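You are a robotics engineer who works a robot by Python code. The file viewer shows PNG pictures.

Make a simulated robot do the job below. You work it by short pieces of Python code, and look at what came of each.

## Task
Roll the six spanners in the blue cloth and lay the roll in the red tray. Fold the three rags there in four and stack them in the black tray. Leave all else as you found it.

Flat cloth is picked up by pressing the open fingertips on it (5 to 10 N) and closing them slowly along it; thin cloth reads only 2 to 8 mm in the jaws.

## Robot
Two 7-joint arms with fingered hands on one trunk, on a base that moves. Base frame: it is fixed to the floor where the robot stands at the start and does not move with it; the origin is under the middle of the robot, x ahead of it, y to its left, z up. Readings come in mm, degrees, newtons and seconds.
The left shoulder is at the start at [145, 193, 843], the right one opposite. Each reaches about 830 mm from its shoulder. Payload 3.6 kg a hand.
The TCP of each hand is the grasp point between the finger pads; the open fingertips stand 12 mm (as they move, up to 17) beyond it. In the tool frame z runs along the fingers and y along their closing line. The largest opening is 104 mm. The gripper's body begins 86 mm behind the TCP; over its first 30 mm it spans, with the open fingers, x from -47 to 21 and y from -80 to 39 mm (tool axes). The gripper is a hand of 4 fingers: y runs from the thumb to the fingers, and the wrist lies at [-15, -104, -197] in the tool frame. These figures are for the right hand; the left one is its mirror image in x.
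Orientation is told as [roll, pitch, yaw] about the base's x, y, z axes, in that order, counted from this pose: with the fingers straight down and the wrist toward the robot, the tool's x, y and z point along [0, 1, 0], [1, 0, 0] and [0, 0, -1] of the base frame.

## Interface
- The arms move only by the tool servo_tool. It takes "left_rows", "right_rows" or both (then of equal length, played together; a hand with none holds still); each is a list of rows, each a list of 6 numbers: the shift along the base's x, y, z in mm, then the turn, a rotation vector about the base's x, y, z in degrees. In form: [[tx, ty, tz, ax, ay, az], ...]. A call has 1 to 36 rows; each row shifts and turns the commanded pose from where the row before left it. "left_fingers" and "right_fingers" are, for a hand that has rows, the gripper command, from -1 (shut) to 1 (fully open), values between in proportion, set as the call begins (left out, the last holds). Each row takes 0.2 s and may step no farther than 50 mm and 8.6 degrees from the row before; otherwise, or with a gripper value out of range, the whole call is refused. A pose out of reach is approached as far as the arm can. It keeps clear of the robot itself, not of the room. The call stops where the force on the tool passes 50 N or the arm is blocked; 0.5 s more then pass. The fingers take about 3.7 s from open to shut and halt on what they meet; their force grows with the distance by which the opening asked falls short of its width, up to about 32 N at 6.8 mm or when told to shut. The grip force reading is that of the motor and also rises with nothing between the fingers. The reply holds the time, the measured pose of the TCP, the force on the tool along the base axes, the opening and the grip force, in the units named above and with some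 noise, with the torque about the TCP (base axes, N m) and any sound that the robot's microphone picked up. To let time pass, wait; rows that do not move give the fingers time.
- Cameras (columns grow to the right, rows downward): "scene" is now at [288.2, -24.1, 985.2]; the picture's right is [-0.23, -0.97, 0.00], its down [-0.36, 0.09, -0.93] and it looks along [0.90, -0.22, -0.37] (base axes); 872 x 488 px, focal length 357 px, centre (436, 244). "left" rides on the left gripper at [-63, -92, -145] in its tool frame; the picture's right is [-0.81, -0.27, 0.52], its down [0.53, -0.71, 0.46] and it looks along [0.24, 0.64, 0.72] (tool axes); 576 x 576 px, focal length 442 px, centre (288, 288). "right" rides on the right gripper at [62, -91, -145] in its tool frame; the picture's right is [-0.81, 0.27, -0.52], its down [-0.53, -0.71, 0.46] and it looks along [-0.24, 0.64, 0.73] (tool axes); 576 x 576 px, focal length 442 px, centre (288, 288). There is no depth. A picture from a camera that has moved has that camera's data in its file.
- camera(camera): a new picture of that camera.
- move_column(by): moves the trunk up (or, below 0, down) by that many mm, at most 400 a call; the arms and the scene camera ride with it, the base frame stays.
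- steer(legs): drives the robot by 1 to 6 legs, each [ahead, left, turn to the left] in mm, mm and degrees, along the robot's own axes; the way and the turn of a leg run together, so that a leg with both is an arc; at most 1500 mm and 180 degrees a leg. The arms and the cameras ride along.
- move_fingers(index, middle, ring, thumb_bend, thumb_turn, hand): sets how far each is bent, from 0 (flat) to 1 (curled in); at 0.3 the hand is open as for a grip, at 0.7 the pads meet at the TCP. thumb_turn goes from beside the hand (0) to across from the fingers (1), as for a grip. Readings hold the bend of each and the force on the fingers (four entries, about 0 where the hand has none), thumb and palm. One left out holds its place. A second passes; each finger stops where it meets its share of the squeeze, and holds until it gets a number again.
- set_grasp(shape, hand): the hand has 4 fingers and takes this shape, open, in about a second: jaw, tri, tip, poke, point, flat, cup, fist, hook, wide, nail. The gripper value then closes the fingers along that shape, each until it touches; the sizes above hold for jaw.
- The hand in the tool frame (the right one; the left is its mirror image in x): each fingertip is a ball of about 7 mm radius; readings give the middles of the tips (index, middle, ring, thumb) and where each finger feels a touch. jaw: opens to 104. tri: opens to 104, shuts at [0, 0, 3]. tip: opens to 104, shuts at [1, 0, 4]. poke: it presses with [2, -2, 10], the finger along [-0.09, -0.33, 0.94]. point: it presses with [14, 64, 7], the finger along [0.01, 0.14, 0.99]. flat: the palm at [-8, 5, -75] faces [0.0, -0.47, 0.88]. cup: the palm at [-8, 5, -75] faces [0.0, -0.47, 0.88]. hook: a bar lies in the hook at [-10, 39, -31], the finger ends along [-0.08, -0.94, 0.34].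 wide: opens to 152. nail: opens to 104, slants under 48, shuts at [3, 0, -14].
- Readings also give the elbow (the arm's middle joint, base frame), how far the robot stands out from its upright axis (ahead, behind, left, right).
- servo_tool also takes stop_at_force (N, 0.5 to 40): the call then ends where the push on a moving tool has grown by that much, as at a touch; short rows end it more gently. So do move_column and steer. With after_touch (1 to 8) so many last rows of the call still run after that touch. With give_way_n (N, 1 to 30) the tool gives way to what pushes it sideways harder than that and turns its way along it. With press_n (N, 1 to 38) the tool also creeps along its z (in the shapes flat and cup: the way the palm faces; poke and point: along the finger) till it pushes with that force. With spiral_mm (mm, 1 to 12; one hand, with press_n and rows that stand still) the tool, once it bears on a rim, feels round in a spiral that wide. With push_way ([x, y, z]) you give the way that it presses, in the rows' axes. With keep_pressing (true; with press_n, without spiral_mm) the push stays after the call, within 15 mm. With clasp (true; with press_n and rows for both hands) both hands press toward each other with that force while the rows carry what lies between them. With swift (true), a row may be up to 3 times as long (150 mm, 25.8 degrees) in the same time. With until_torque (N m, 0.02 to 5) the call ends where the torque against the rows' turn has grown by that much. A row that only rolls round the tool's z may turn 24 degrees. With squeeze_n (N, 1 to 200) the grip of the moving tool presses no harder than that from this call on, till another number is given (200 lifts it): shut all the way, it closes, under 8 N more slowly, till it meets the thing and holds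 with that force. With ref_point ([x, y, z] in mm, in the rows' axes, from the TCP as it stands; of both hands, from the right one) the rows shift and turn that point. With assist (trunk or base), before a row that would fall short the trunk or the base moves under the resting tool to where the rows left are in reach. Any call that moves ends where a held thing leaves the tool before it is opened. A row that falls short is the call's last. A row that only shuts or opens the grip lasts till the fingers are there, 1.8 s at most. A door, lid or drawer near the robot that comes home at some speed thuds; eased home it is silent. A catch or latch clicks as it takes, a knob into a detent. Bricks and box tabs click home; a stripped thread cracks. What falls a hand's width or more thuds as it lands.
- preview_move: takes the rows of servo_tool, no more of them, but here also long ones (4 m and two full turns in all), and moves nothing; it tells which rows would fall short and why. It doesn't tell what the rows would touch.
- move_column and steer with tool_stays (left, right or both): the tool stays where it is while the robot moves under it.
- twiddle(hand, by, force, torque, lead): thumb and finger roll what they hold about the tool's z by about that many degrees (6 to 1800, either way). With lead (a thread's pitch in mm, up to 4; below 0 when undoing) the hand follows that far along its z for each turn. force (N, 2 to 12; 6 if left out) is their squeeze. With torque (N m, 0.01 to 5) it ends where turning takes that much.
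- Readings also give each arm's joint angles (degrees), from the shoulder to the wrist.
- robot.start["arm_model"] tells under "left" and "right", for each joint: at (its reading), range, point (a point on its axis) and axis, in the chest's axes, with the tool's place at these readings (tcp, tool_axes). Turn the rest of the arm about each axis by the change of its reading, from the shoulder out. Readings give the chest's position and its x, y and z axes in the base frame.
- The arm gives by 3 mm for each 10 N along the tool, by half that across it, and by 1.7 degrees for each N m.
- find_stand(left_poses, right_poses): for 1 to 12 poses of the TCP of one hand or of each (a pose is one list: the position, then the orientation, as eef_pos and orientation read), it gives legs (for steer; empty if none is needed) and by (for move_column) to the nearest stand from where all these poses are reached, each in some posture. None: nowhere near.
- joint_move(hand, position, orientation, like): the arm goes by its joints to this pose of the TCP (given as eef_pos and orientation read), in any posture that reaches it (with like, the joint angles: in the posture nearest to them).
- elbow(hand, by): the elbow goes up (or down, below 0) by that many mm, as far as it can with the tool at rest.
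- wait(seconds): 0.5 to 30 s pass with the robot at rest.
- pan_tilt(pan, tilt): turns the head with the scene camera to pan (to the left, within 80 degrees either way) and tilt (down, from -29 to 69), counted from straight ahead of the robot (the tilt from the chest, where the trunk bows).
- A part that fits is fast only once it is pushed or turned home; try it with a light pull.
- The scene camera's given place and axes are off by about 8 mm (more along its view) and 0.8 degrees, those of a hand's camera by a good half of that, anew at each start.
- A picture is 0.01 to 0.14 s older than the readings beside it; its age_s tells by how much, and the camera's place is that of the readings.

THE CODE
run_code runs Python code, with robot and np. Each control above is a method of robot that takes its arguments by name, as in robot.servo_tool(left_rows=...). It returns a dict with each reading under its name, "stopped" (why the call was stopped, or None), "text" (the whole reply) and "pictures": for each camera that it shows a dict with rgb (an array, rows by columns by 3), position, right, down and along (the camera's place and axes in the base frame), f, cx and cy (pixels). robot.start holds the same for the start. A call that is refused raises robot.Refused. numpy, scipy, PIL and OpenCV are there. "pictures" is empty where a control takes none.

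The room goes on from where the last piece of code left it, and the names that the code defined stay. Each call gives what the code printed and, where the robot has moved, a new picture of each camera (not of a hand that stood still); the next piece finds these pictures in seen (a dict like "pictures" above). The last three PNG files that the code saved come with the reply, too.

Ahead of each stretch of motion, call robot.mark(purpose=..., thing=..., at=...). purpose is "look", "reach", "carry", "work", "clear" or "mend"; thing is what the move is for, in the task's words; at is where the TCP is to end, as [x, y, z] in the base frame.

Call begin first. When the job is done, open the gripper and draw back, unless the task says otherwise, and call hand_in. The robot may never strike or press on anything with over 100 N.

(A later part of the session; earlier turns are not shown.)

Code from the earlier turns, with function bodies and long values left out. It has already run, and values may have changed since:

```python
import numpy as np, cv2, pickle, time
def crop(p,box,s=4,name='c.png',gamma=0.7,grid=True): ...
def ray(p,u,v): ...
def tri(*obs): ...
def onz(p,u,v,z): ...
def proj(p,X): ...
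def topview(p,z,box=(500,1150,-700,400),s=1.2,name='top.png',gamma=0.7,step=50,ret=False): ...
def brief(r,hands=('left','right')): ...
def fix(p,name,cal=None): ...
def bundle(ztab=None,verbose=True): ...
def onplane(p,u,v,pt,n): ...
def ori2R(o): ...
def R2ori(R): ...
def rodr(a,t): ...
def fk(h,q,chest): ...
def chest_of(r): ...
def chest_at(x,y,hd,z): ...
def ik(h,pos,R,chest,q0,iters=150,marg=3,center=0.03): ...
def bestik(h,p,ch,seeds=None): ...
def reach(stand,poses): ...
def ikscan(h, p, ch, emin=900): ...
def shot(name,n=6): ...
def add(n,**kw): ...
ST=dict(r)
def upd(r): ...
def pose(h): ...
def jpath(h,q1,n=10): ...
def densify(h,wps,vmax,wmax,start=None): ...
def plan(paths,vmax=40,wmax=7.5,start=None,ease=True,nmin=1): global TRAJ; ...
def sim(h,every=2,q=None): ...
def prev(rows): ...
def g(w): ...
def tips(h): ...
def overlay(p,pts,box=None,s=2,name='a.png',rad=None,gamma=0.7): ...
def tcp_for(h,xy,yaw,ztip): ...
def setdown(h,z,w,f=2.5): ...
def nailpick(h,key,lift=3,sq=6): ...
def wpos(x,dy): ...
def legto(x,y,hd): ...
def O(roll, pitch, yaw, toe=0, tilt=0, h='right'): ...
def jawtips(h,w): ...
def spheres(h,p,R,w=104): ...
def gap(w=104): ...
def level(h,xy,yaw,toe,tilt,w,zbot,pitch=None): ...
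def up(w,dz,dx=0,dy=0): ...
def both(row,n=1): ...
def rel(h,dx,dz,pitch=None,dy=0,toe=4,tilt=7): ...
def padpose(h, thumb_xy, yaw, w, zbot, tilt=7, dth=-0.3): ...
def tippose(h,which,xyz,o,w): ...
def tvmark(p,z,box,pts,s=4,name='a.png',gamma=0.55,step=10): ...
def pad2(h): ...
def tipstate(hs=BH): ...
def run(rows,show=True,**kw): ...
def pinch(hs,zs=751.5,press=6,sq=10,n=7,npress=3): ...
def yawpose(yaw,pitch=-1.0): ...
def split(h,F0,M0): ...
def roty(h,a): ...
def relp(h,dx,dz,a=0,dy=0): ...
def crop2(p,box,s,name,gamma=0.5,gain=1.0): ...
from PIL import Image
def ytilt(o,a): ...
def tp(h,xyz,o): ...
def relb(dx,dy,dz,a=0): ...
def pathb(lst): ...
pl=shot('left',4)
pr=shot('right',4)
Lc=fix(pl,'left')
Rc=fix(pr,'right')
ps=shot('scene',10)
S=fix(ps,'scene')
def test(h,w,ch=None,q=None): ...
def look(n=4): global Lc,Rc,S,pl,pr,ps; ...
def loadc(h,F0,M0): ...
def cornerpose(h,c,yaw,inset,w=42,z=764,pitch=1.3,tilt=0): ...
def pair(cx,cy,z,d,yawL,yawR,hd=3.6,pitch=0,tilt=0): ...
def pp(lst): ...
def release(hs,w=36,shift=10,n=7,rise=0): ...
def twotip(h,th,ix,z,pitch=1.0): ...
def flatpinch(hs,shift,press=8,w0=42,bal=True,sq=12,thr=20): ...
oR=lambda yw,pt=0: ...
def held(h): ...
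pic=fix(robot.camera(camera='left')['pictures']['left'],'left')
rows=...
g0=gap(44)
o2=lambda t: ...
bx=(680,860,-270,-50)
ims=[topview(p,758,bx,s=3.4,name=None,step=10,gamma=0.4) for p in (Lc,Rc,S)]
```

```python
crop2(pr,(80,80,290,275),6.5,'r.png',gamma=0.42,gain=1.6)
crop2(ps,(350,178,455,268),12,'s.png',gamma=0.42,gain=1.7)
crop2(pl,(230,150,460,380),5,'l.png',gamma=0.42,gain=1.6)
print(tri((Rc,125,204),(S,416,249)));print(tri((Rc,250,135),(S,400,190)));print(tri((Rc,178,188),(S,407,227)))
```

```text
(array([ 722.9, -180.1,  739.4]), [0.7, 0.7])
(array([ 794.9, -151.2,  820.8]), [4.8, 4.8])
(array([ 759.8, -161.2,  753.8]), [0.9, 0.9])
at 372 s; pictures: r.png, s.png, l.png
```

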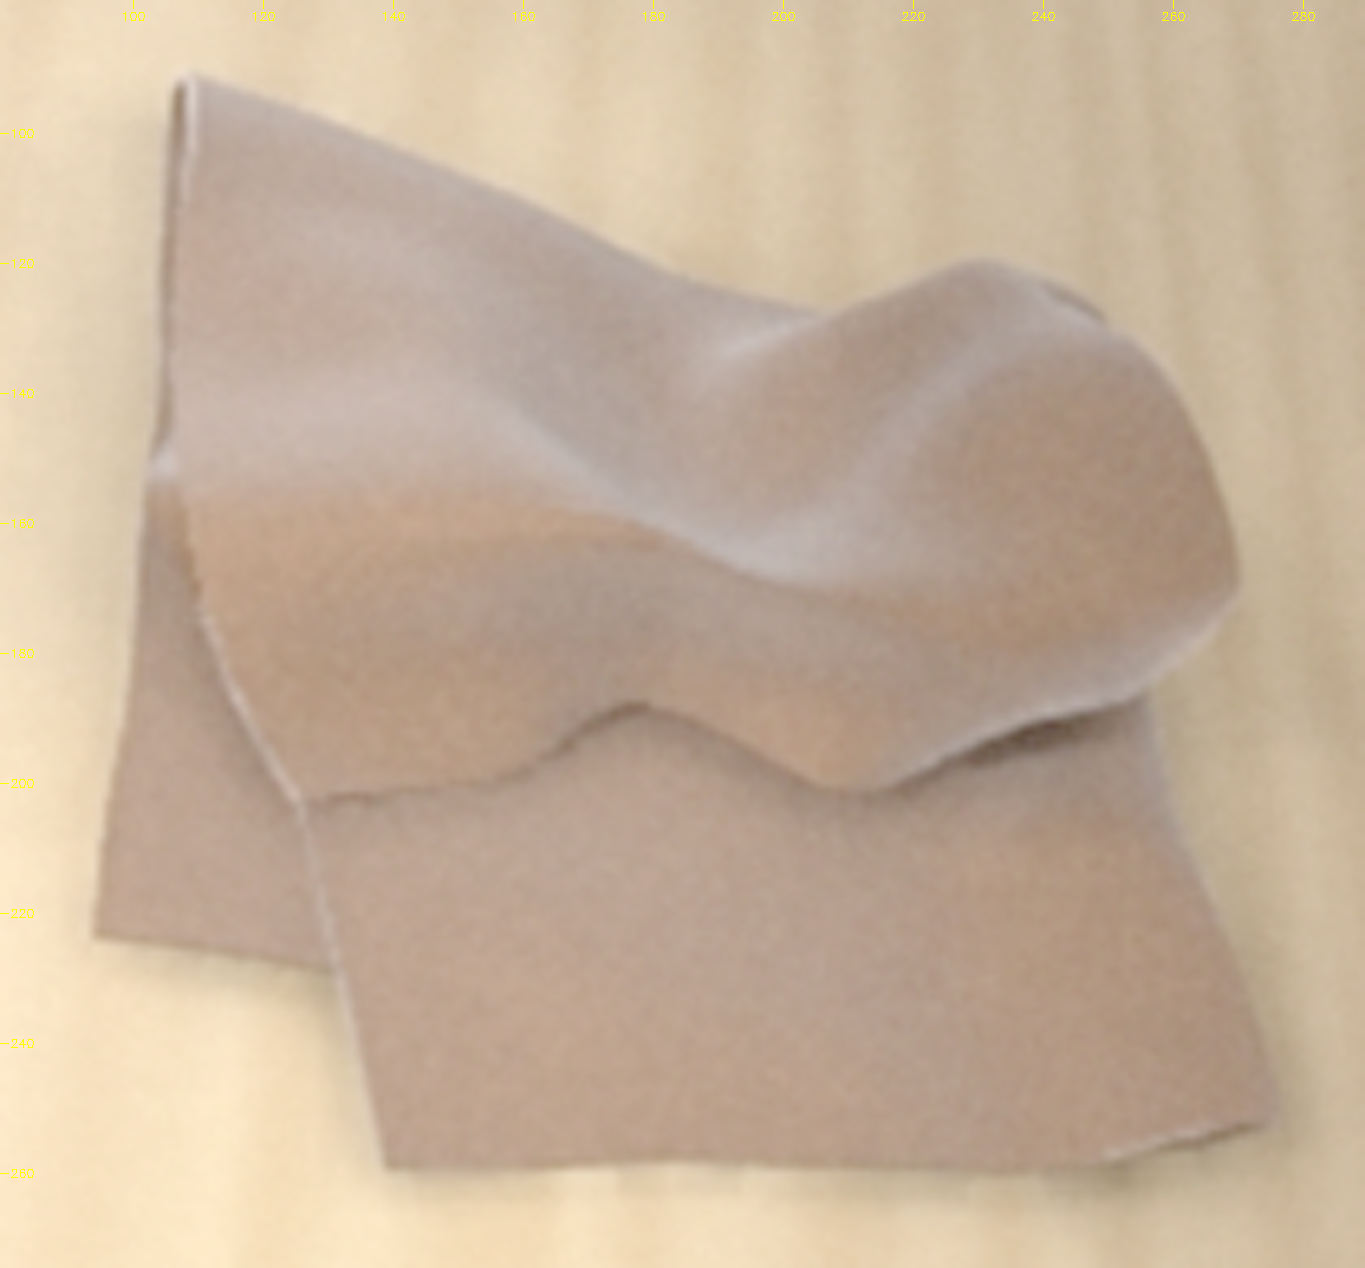

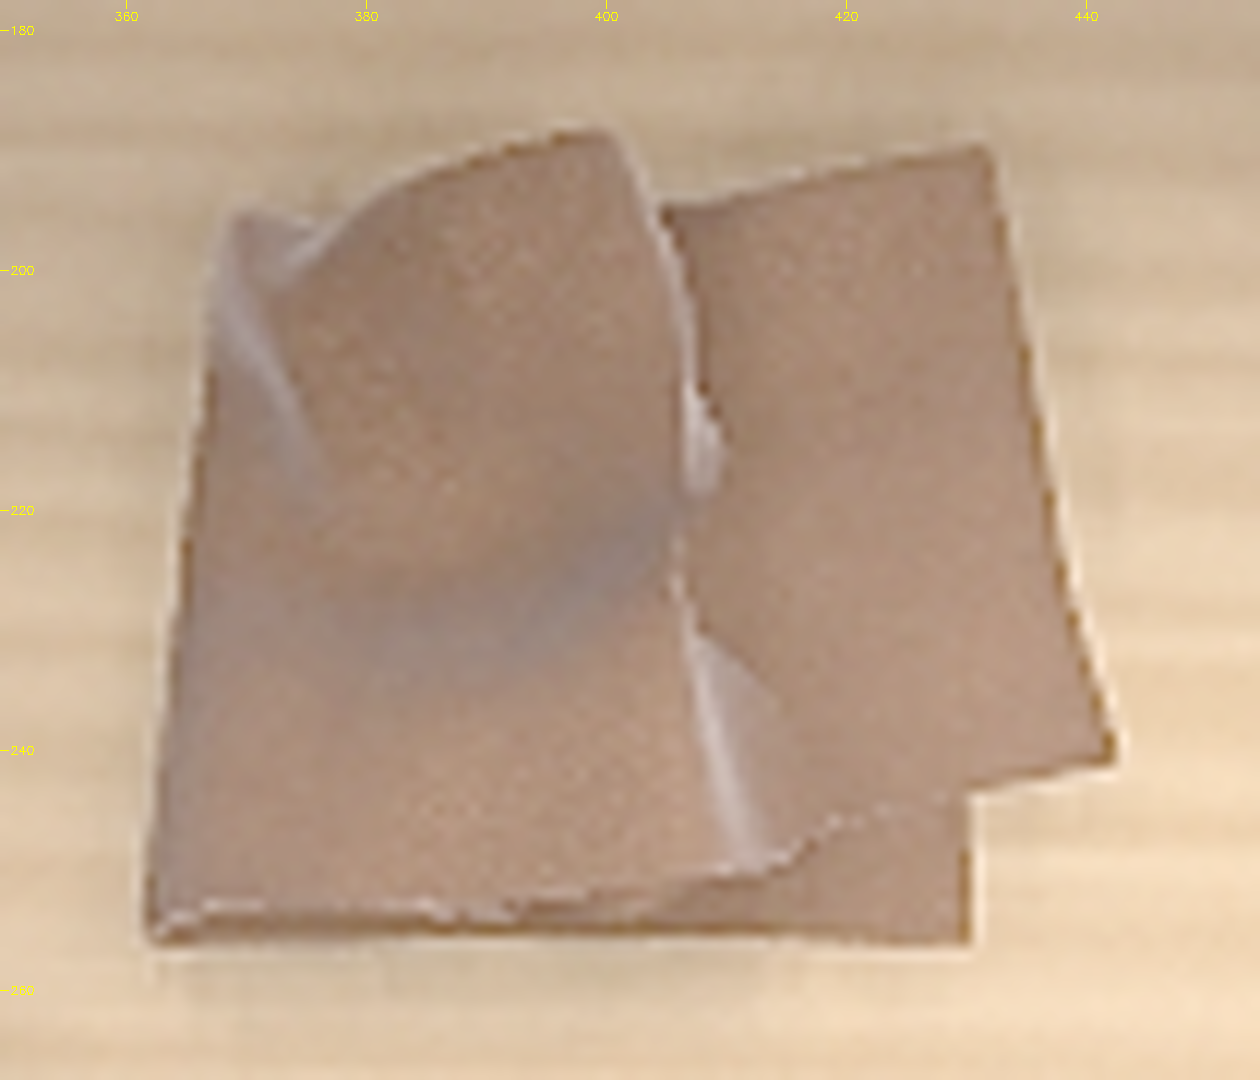

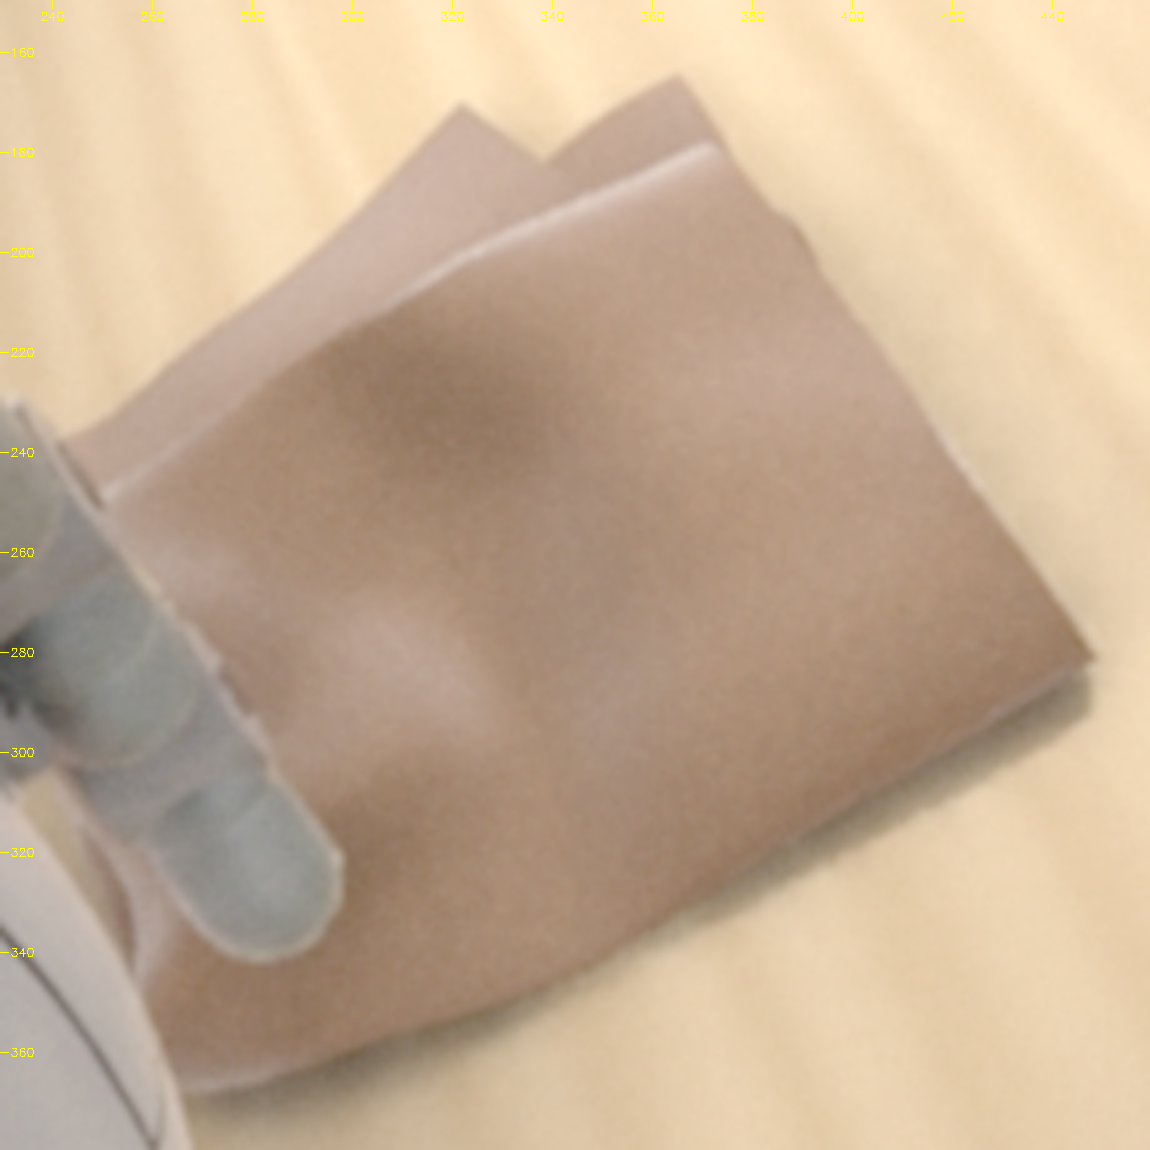

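```python
a=topview(S,796,(540,800,30,310),s=3,name=None,step=10,gamma=0.4);b=topview(S,753,(540,800,30,310),s=3,name=None,step=10,gamma=0.4)
Image.fromarray(np.hstack([a,b])).save('a.png')
print(tri((Lc,448,281),(Rc,108,91)),onz(Lc,365,325,758),onz(Lc,365,325,765))
wP=tippose('left','thumb',[763,-65,762],yawpose(-88,-0.3),30)
test('left',wP);test('left',[672,110,915]+yawpose(-86.4,0));test('left',[665,215,775]+yawpose(-86.4,0))
```

```text
(array([697.8, -82.9, 754.6]), [0.2, 0.2]) [750.5 -80.6 758. ] [749.  -76.2 765. ]
left [764. -87. 765.   0.  -0. -88.] e0.0 [ 48.  32. -59.  68.  88. -58. -79.] el [ 527.  117. 1073.] wr [775.  19. 962.] sh [ 365.  -39. 1291.]
left [672. 110. 915.   0.   0. -86.] e0.0 [ 38.  74. -46.  97. 112. -65. -86.] el [ 410.  259. 1206.] wr [ 680.  215. 1112.] sh [ 365.  -39. 1291.]
left [665. 215. 775.   0.   0. -86.] e0.0 [  35.   53.  -35.   49.  103.  -78. -120.] el [ 448.  205. 1113.] wr [673. 320. 972.] sh [ 365.  -39. 1291.]
at 372 s; pictures: a.png
```

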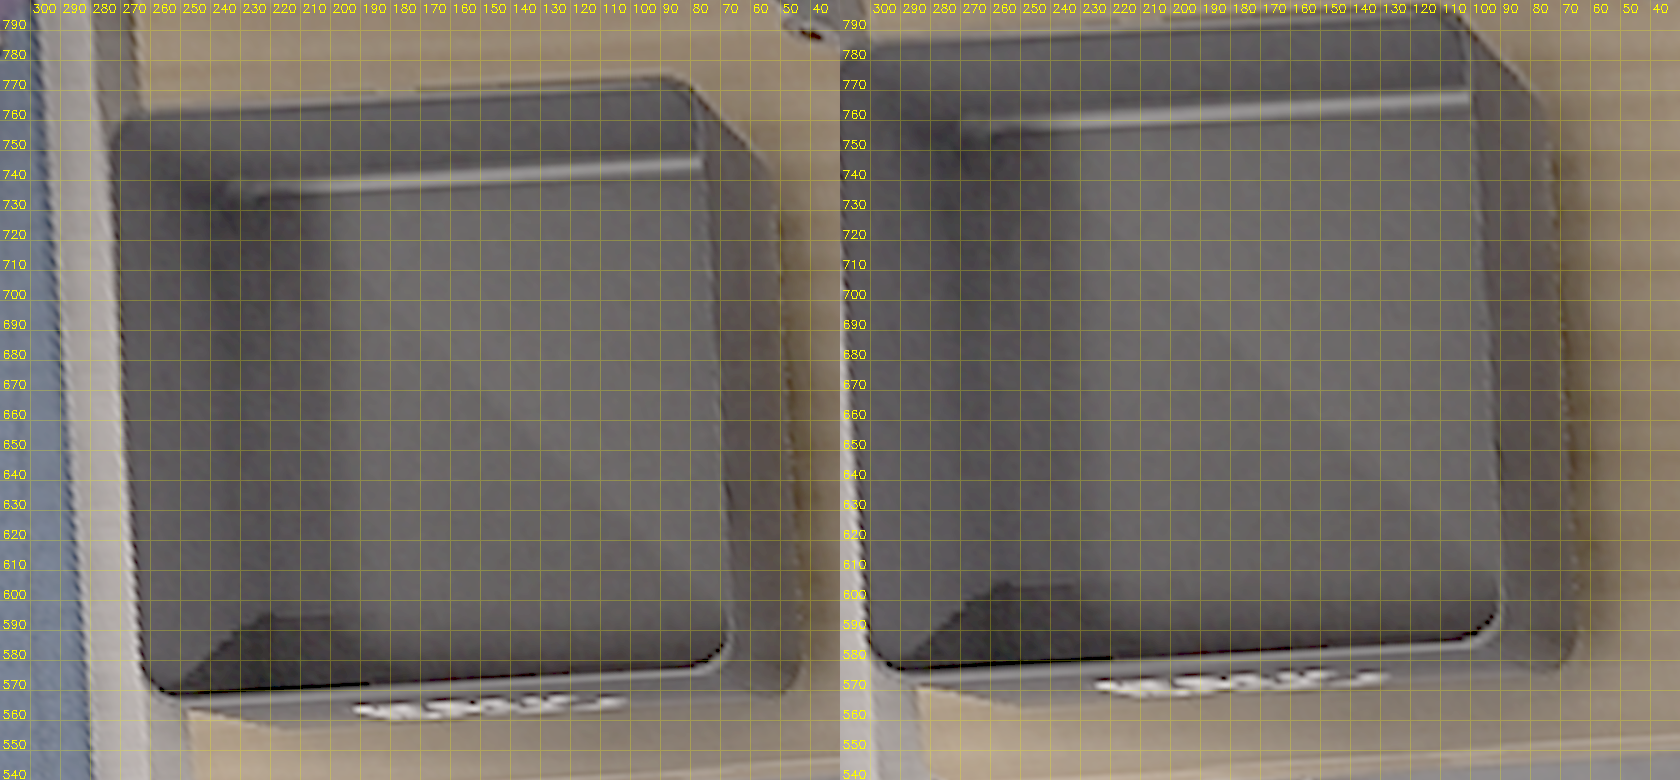

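```python
wP=tippose('left','thumb',[763,-67,763],yawpose(-88,-0.3),30)
robot.mark(purpose='reach',thing='the folded brown rag',at=[float(v) for v in wP[:3]])
run(plan({'left':[up(wP,40,0,8),wP]},vmax=22),left_fingers=g(30),show=False)
flatpinch(['left'],8,press=6,w0=30,bal=False,sq=10)
robot.mark(purpose='carry',thing='the folded brown rag',at=[700,20,915])
p=pose('left')[0]
run(plan({'left':[[p[0],p[1]+4,p[2]+30]+yawpose(-88,0)]},vmax=16),show=False);tipstate(['left'])
if held('left'):
    run(plan({'left':[[745,-85,865]+yawpose(-87,0),[705,-15,915]+yawpose(-86.4,0)]},vmax=24));tipstate(['left'])
```

```text
load {'left': (46, 3.7)}
   left w 29.8 gf 0.1 d 44.0 [-0.2 21.4  3.9] [  0.2 -22.6   3.1] z [760.5 760.9] F [-0.8, 0.5, 4.5]
   left w 8.0 gf 6.3 d 10.6 [-1.1  2.   0.8] [ 0.3 -8.5  0. ] z [761.5 762.3] F [-0.6, 1.2, 3.1]
   left w 3.8 gf 10.2 d 10.0 [-2.   1.8  1.5] [ 0.6 -7.9  1.5] z [761.9 761.9] F [0.0, 0.4, 2.1]
STOPPED stopped in row 2 (left hand): the held thing left the tool; the commanded pose is now the measured one
   left w 0.0 gf 0.9 d 12.7 [-2.   4.   4.1] [ 1.3 -8.2  3.3] z [788.4 789.2] F [-0.5, 0.2, 0.2]
stopped: None clock 379.7
  left pos [705.0, -14.9, 914.7] ori [0.2, 0.1, -86.3] F [-0.2, 0.2, 0.1] w 0.0 gf 2.6 ff [0.1, 0.0, 0.0, 0.1, 0.0, 0.0] q [55.0, 62.9, -63.2, 105.3, 98.8, -58.1, -62.7]
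   left w 0.0 gf 2.6 d 11.4 [-2.7  3.6  4.1] [ 0.9 -7.2  3. ] z [910.6 911.7] F [-0.2, 0.2, 0.1]
at 380 s; pictures: scene, left
```

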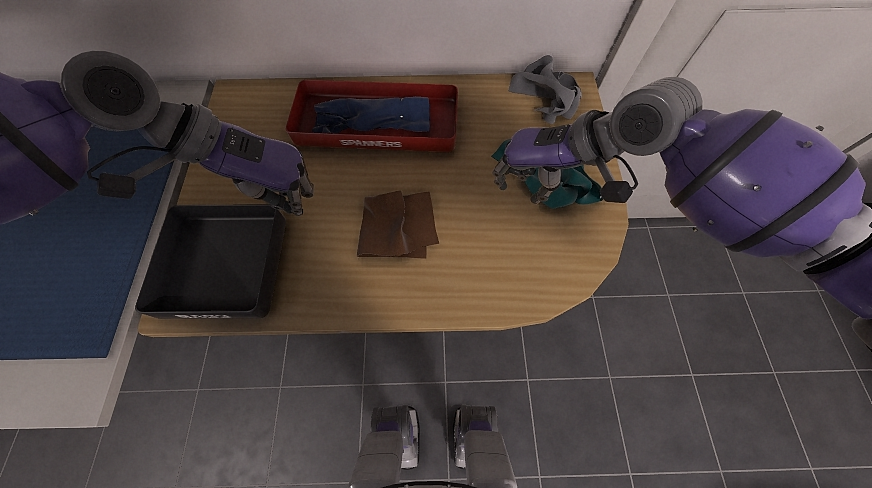

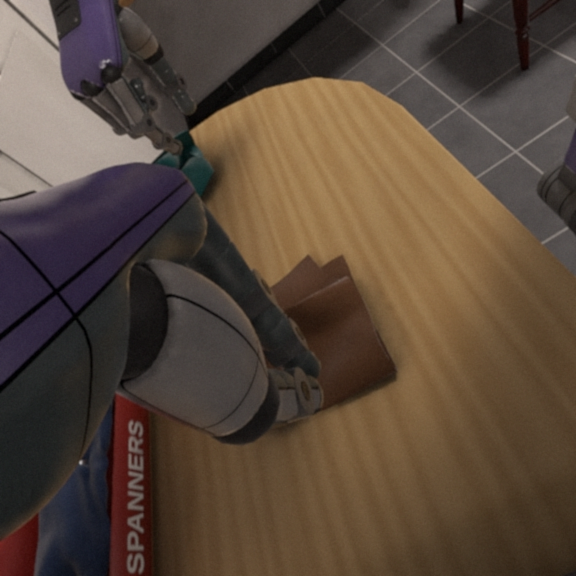

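```python
def held(h):
    t=np.array(ST[h+'_fingertips']);d=np.linalg.norm(t[0]-t[3]);return (d>13.4 and ST[h+'_grasp_force']>3.6) or (d>11.8 and ST[h+'_grasp_force']>7)
look(3)
bx=(680,860,-270,-40)
ims=[topview(p,755,bx,s=3.4,name=None,step=10,gamma=0.4) for p in (Rc,S)]
Image.fromarray(np.hstack(ims)).save('a.png')
crop2(pr,(80,70,290,275),5,'r.png',gamma=0.42,gain=1.6)
```

```text
at 380 s; pictures: a.png, r.png
```

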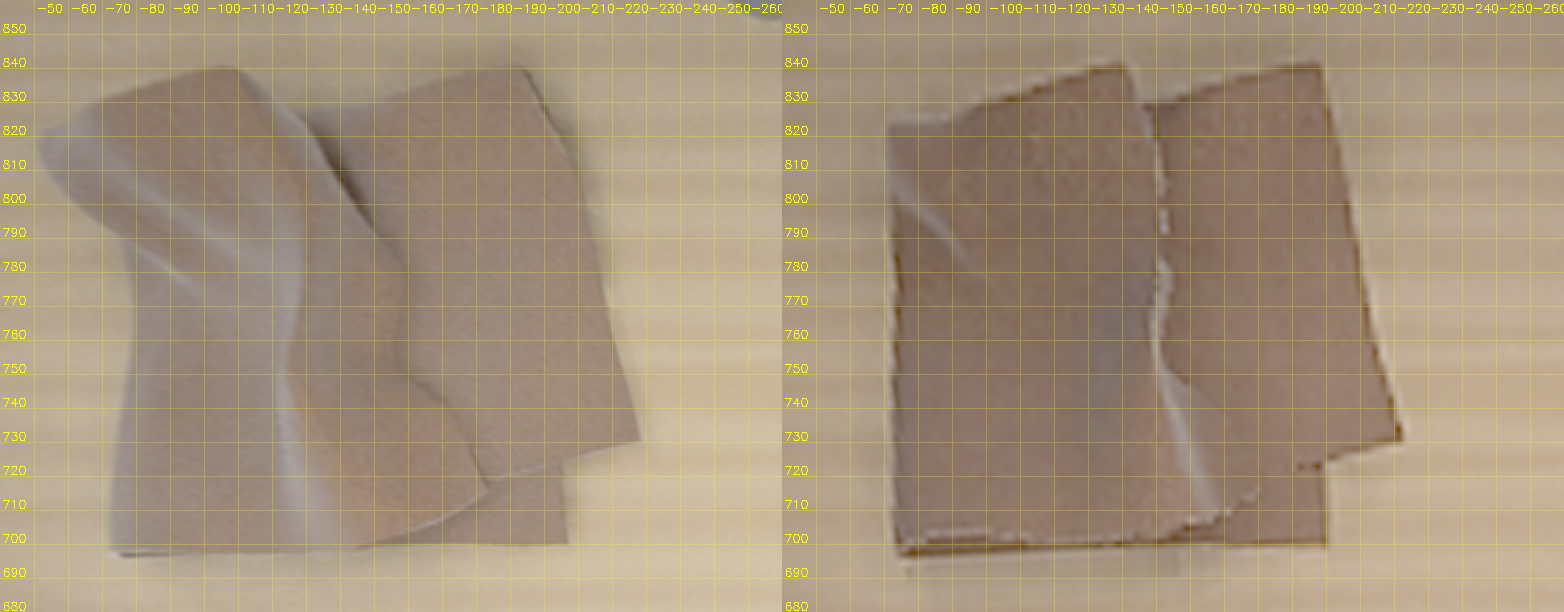

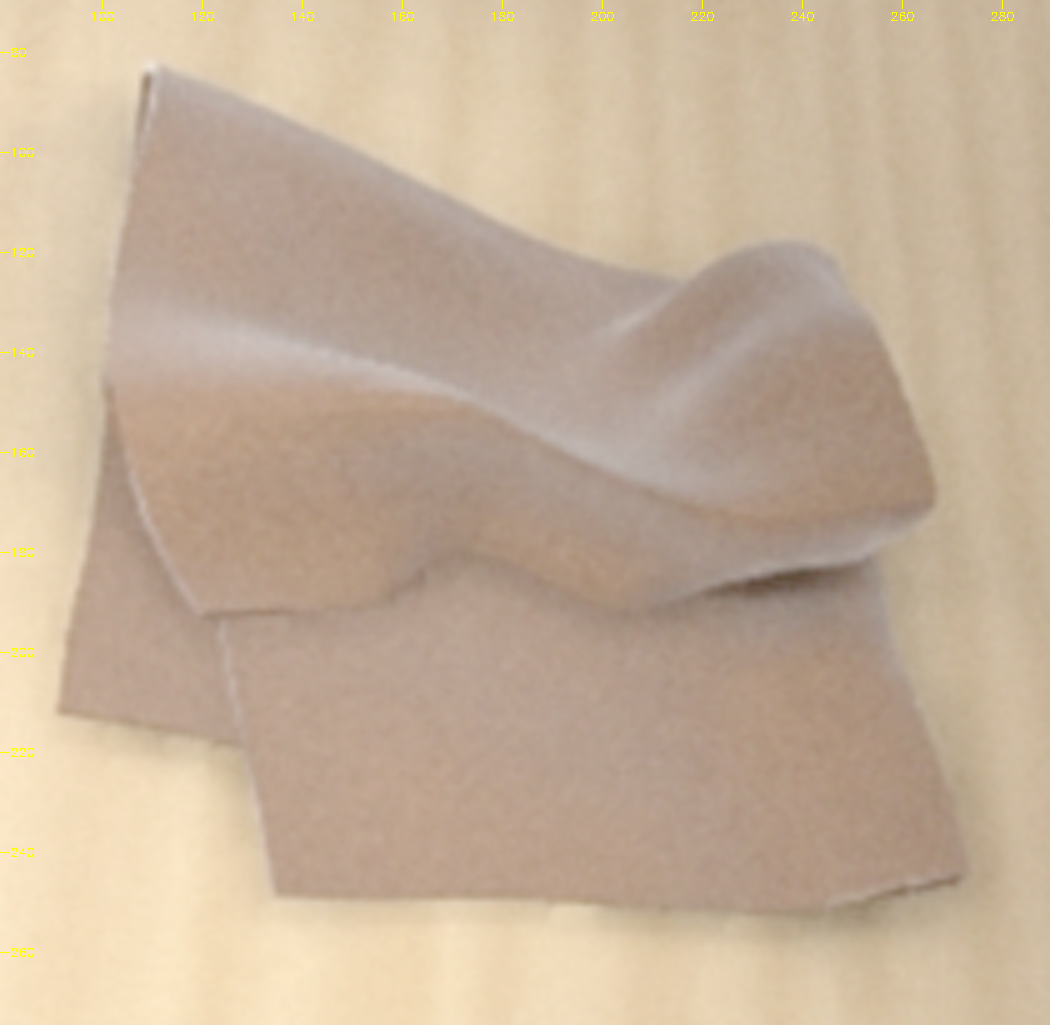

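```python
wP=tippose('left','thumb',[761,-80,765],yawpose(-89,-0.5),37)
robot.mark(purpose='mend',thing='the folded brown rag (grip it anew)',at=[float(v) for v in wP[:3]])
run(plan({'left':[up(wP,45,-6,6),wP]},vmax=28),left_fingers=g(37),show=False)
flatpinch(['left'],8,press=8,w0=37,sq=10)
robot.mark(purpose='carry',thing='the folded brown rag',at=[705,-15,915])
p=pose('left')[0]
r=run(plan({'left':[[p[0],p[1]+4,p[2]+30]+yawpose(-88,0)]},vmax=16),show=False);tipstate(['left'])
if held('left') and not r['stopped']:
    run(plan({'left':[[745,-90,865]+yawpose(-87,0),[705,-15,912]+yawpose(-86.4,0)]},vmax=22));tipstate(['left'])
```

```text
load {'left': (24, 7.4)}
   load {'left': (21, 6.6)}
   left w 37.8 gf 0.1 d 51.7 [ 0.1 25.   4.6] [  0.3 -26.7   2.6] z [760.6 761.1] F [-1.8, 0.4, 7.0]
   left w 10.1 gf 8.6 d 14.0 [-5.6  4.7  2. ] [-1.7 -8.7  1.2] z [761.  761.5] F [-1.4, 1.5, 9.3]
   left w 6.9 gf 10.1 d 15.9 [-3.3  5.5  3. ] [ -0.3 -10.1   2.2] z [760.8 761.3] F [-0.1, 1.4, 5.0]
   left w 6.7 gf 10.4 d 15.9 [-3.3  5.5  3. ] [ -0.3 -10.1   2.2] z [788.2 789. ] F [-0.6, 0.2, -0.4]
stopped: None clock 388.8
  left pos [705.3, -15.0, 912.3] ori [-0.1, 0.0, -86.2] F [-0.8, 0.0, -0.3] w 6.5 gf 10.3 ff [0.1, 0.0, 0.0, 0.0, 0.0, 0.0] q [52.8, 62.1, -60.3, 104.8, 98.0, -59.4, -62.7]
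   left w 6.5 gf 10.3 d 14.2 [-3.3  5.3  2.6] [-0.2 -8.5  1.7] z [909.7 910.6] F [-0.8, 0.0, -0.3]
at 389 s; pictures: scene, left
```

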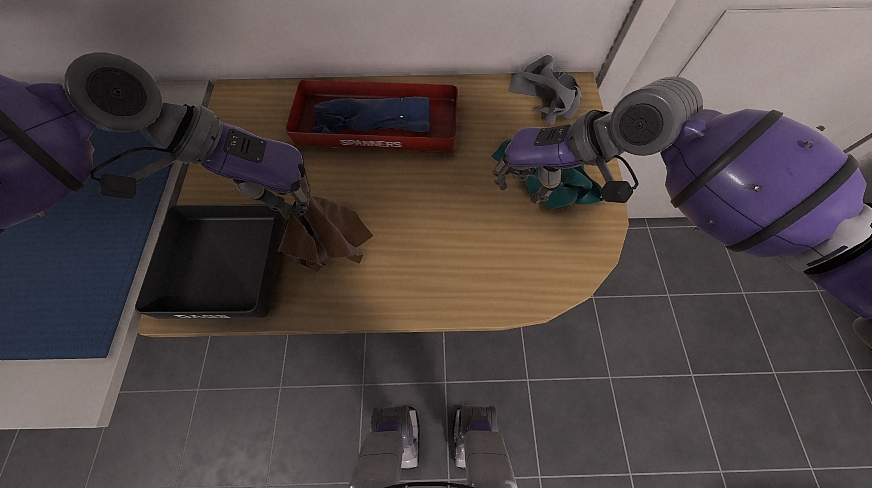

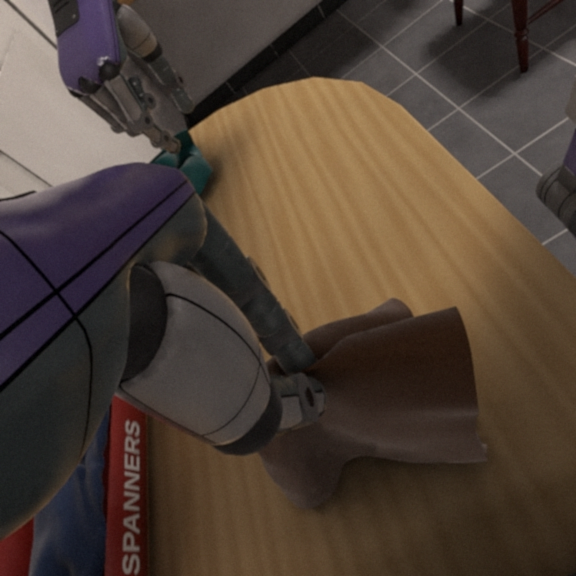

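```python
look(3)
crop2(pl,(240,280,510,520),4.5,'l.png',gamma=0.42,gain=1.6)
crop2(ps,(265,185,385,280),11,'s.png',gamma=0.42,gain=1.7)
crop2(pr,(0,0,300,200),4,'r.png',gamma=0.42,gain=1.5)
```

```text
at 390 s; pictures: l.png, s.png, r.png
```

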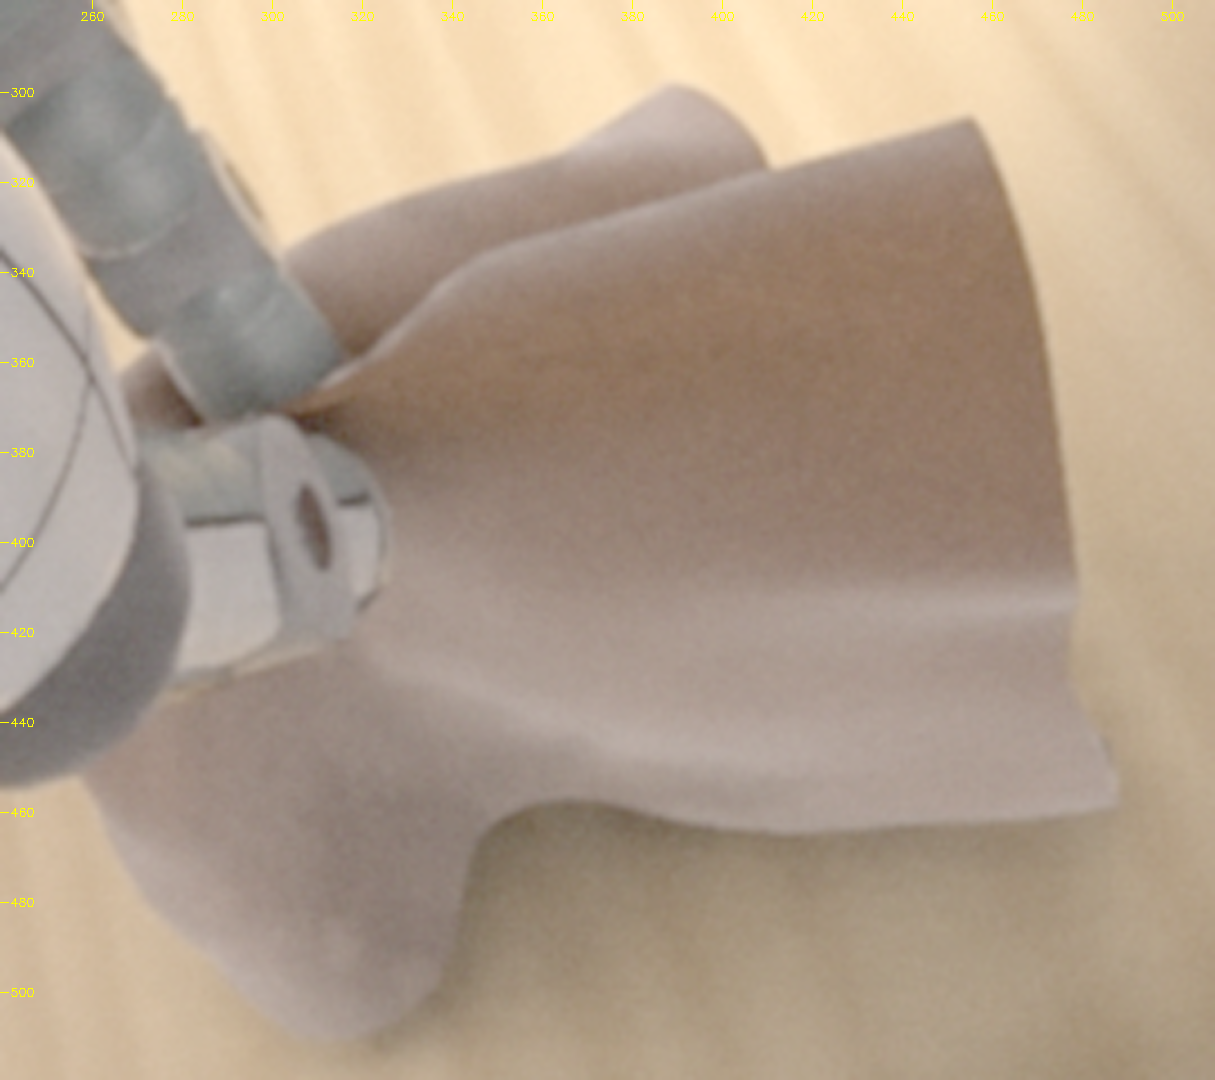

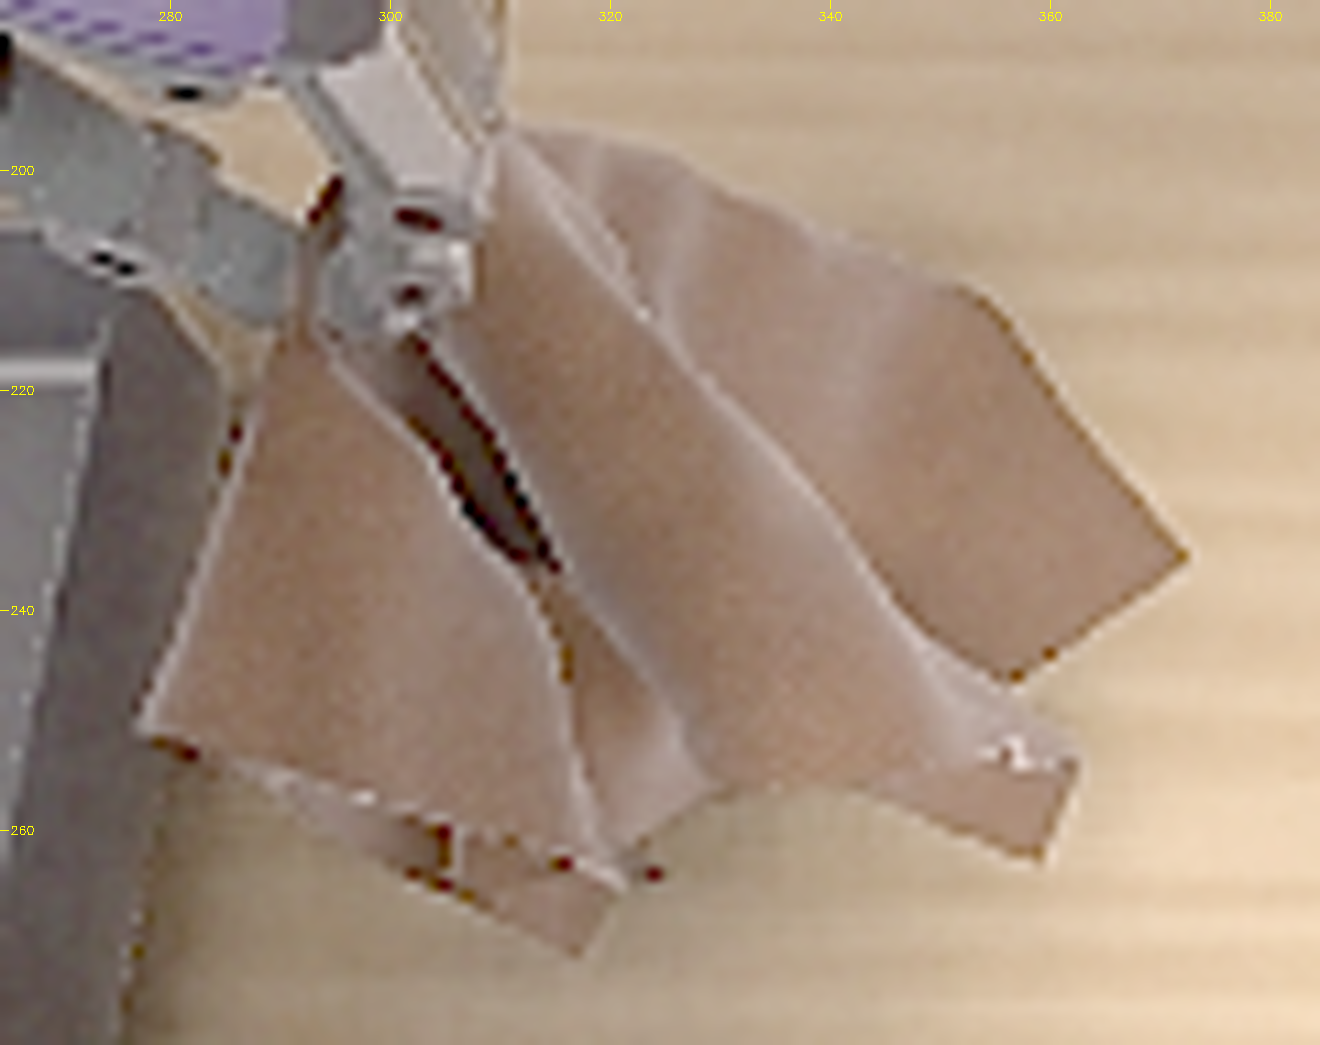

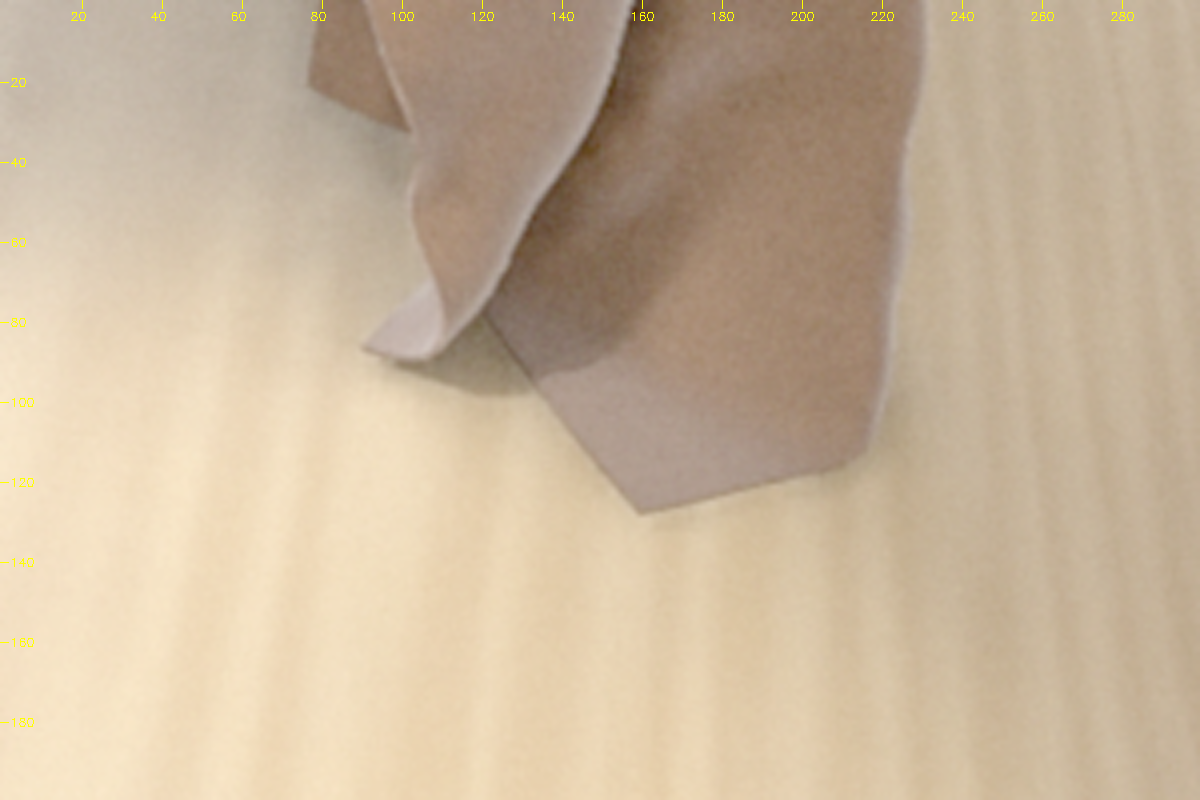

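```python
for nm,a,b in [('X',(160,128),(372.5,235)),('Y',(90,87),(359,263)),('Y2',(107,89),(362.5,254)),('F',(217,112),(353,211)),('T',(77,21),(317,272))]:
    print(nm,tri((Rc,*a),(S,*b)),onz(Rc,*a,752).round(0))
Image.fromarray(((pr['rgb']/255.)**0.5*255).astype(np.uint8)).resize((1152,1152),Image.LANCZOS).save('r.png')
```

```text
X (array([742.4, -96.5, 748.9]), [0.9, 0.9]) [ 741. -101.  752.]
Y (array([684.5, -79. , 749. ]), [0.9, 0.9]) [684. -83. 752.]
Y2 (array([697.4, -86.1, 759.6]), [1.9, 1.9]) [696. -78. 752.]
F (array([791.9, -52.1, 751.8]), [0.2, 0.2]) [792. -52. 752.]
T (array([663.6,  -5. , 749.8]), [0.2, 0.2]) [664.  -8. 752.]
at 390 s; pictures: r.png
```

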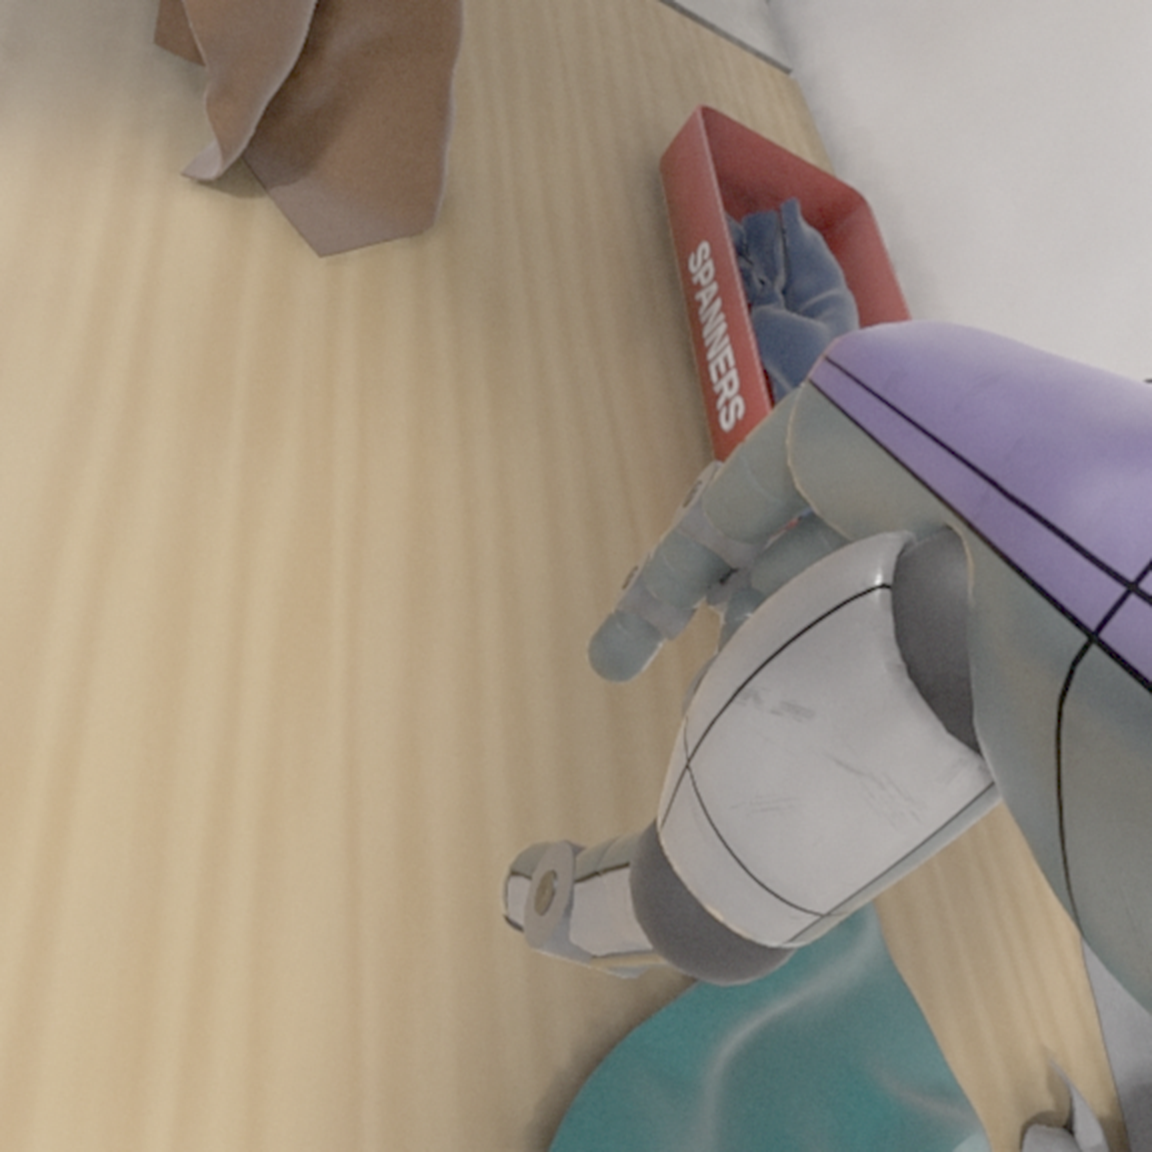

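```python
look(4)
Image.fromarray(ps['rgb']).resize((1744,976),Image.LANCZOS).save('a.png')
Image.fromarray(np.hstack([pl['rgb'],pr['rgb']])).save('b.png')
topview(S,752,box=(520,1200,-620,320),s=1.3,name='c.png',gamma=0.6)
print(pose('left')[0],pose('right')[0])
```

```text
[705.3 -15.  912.3] [ 774.8 -349.9  874.7]
at 390 s; pictures: a.png, b.png, c.png
```

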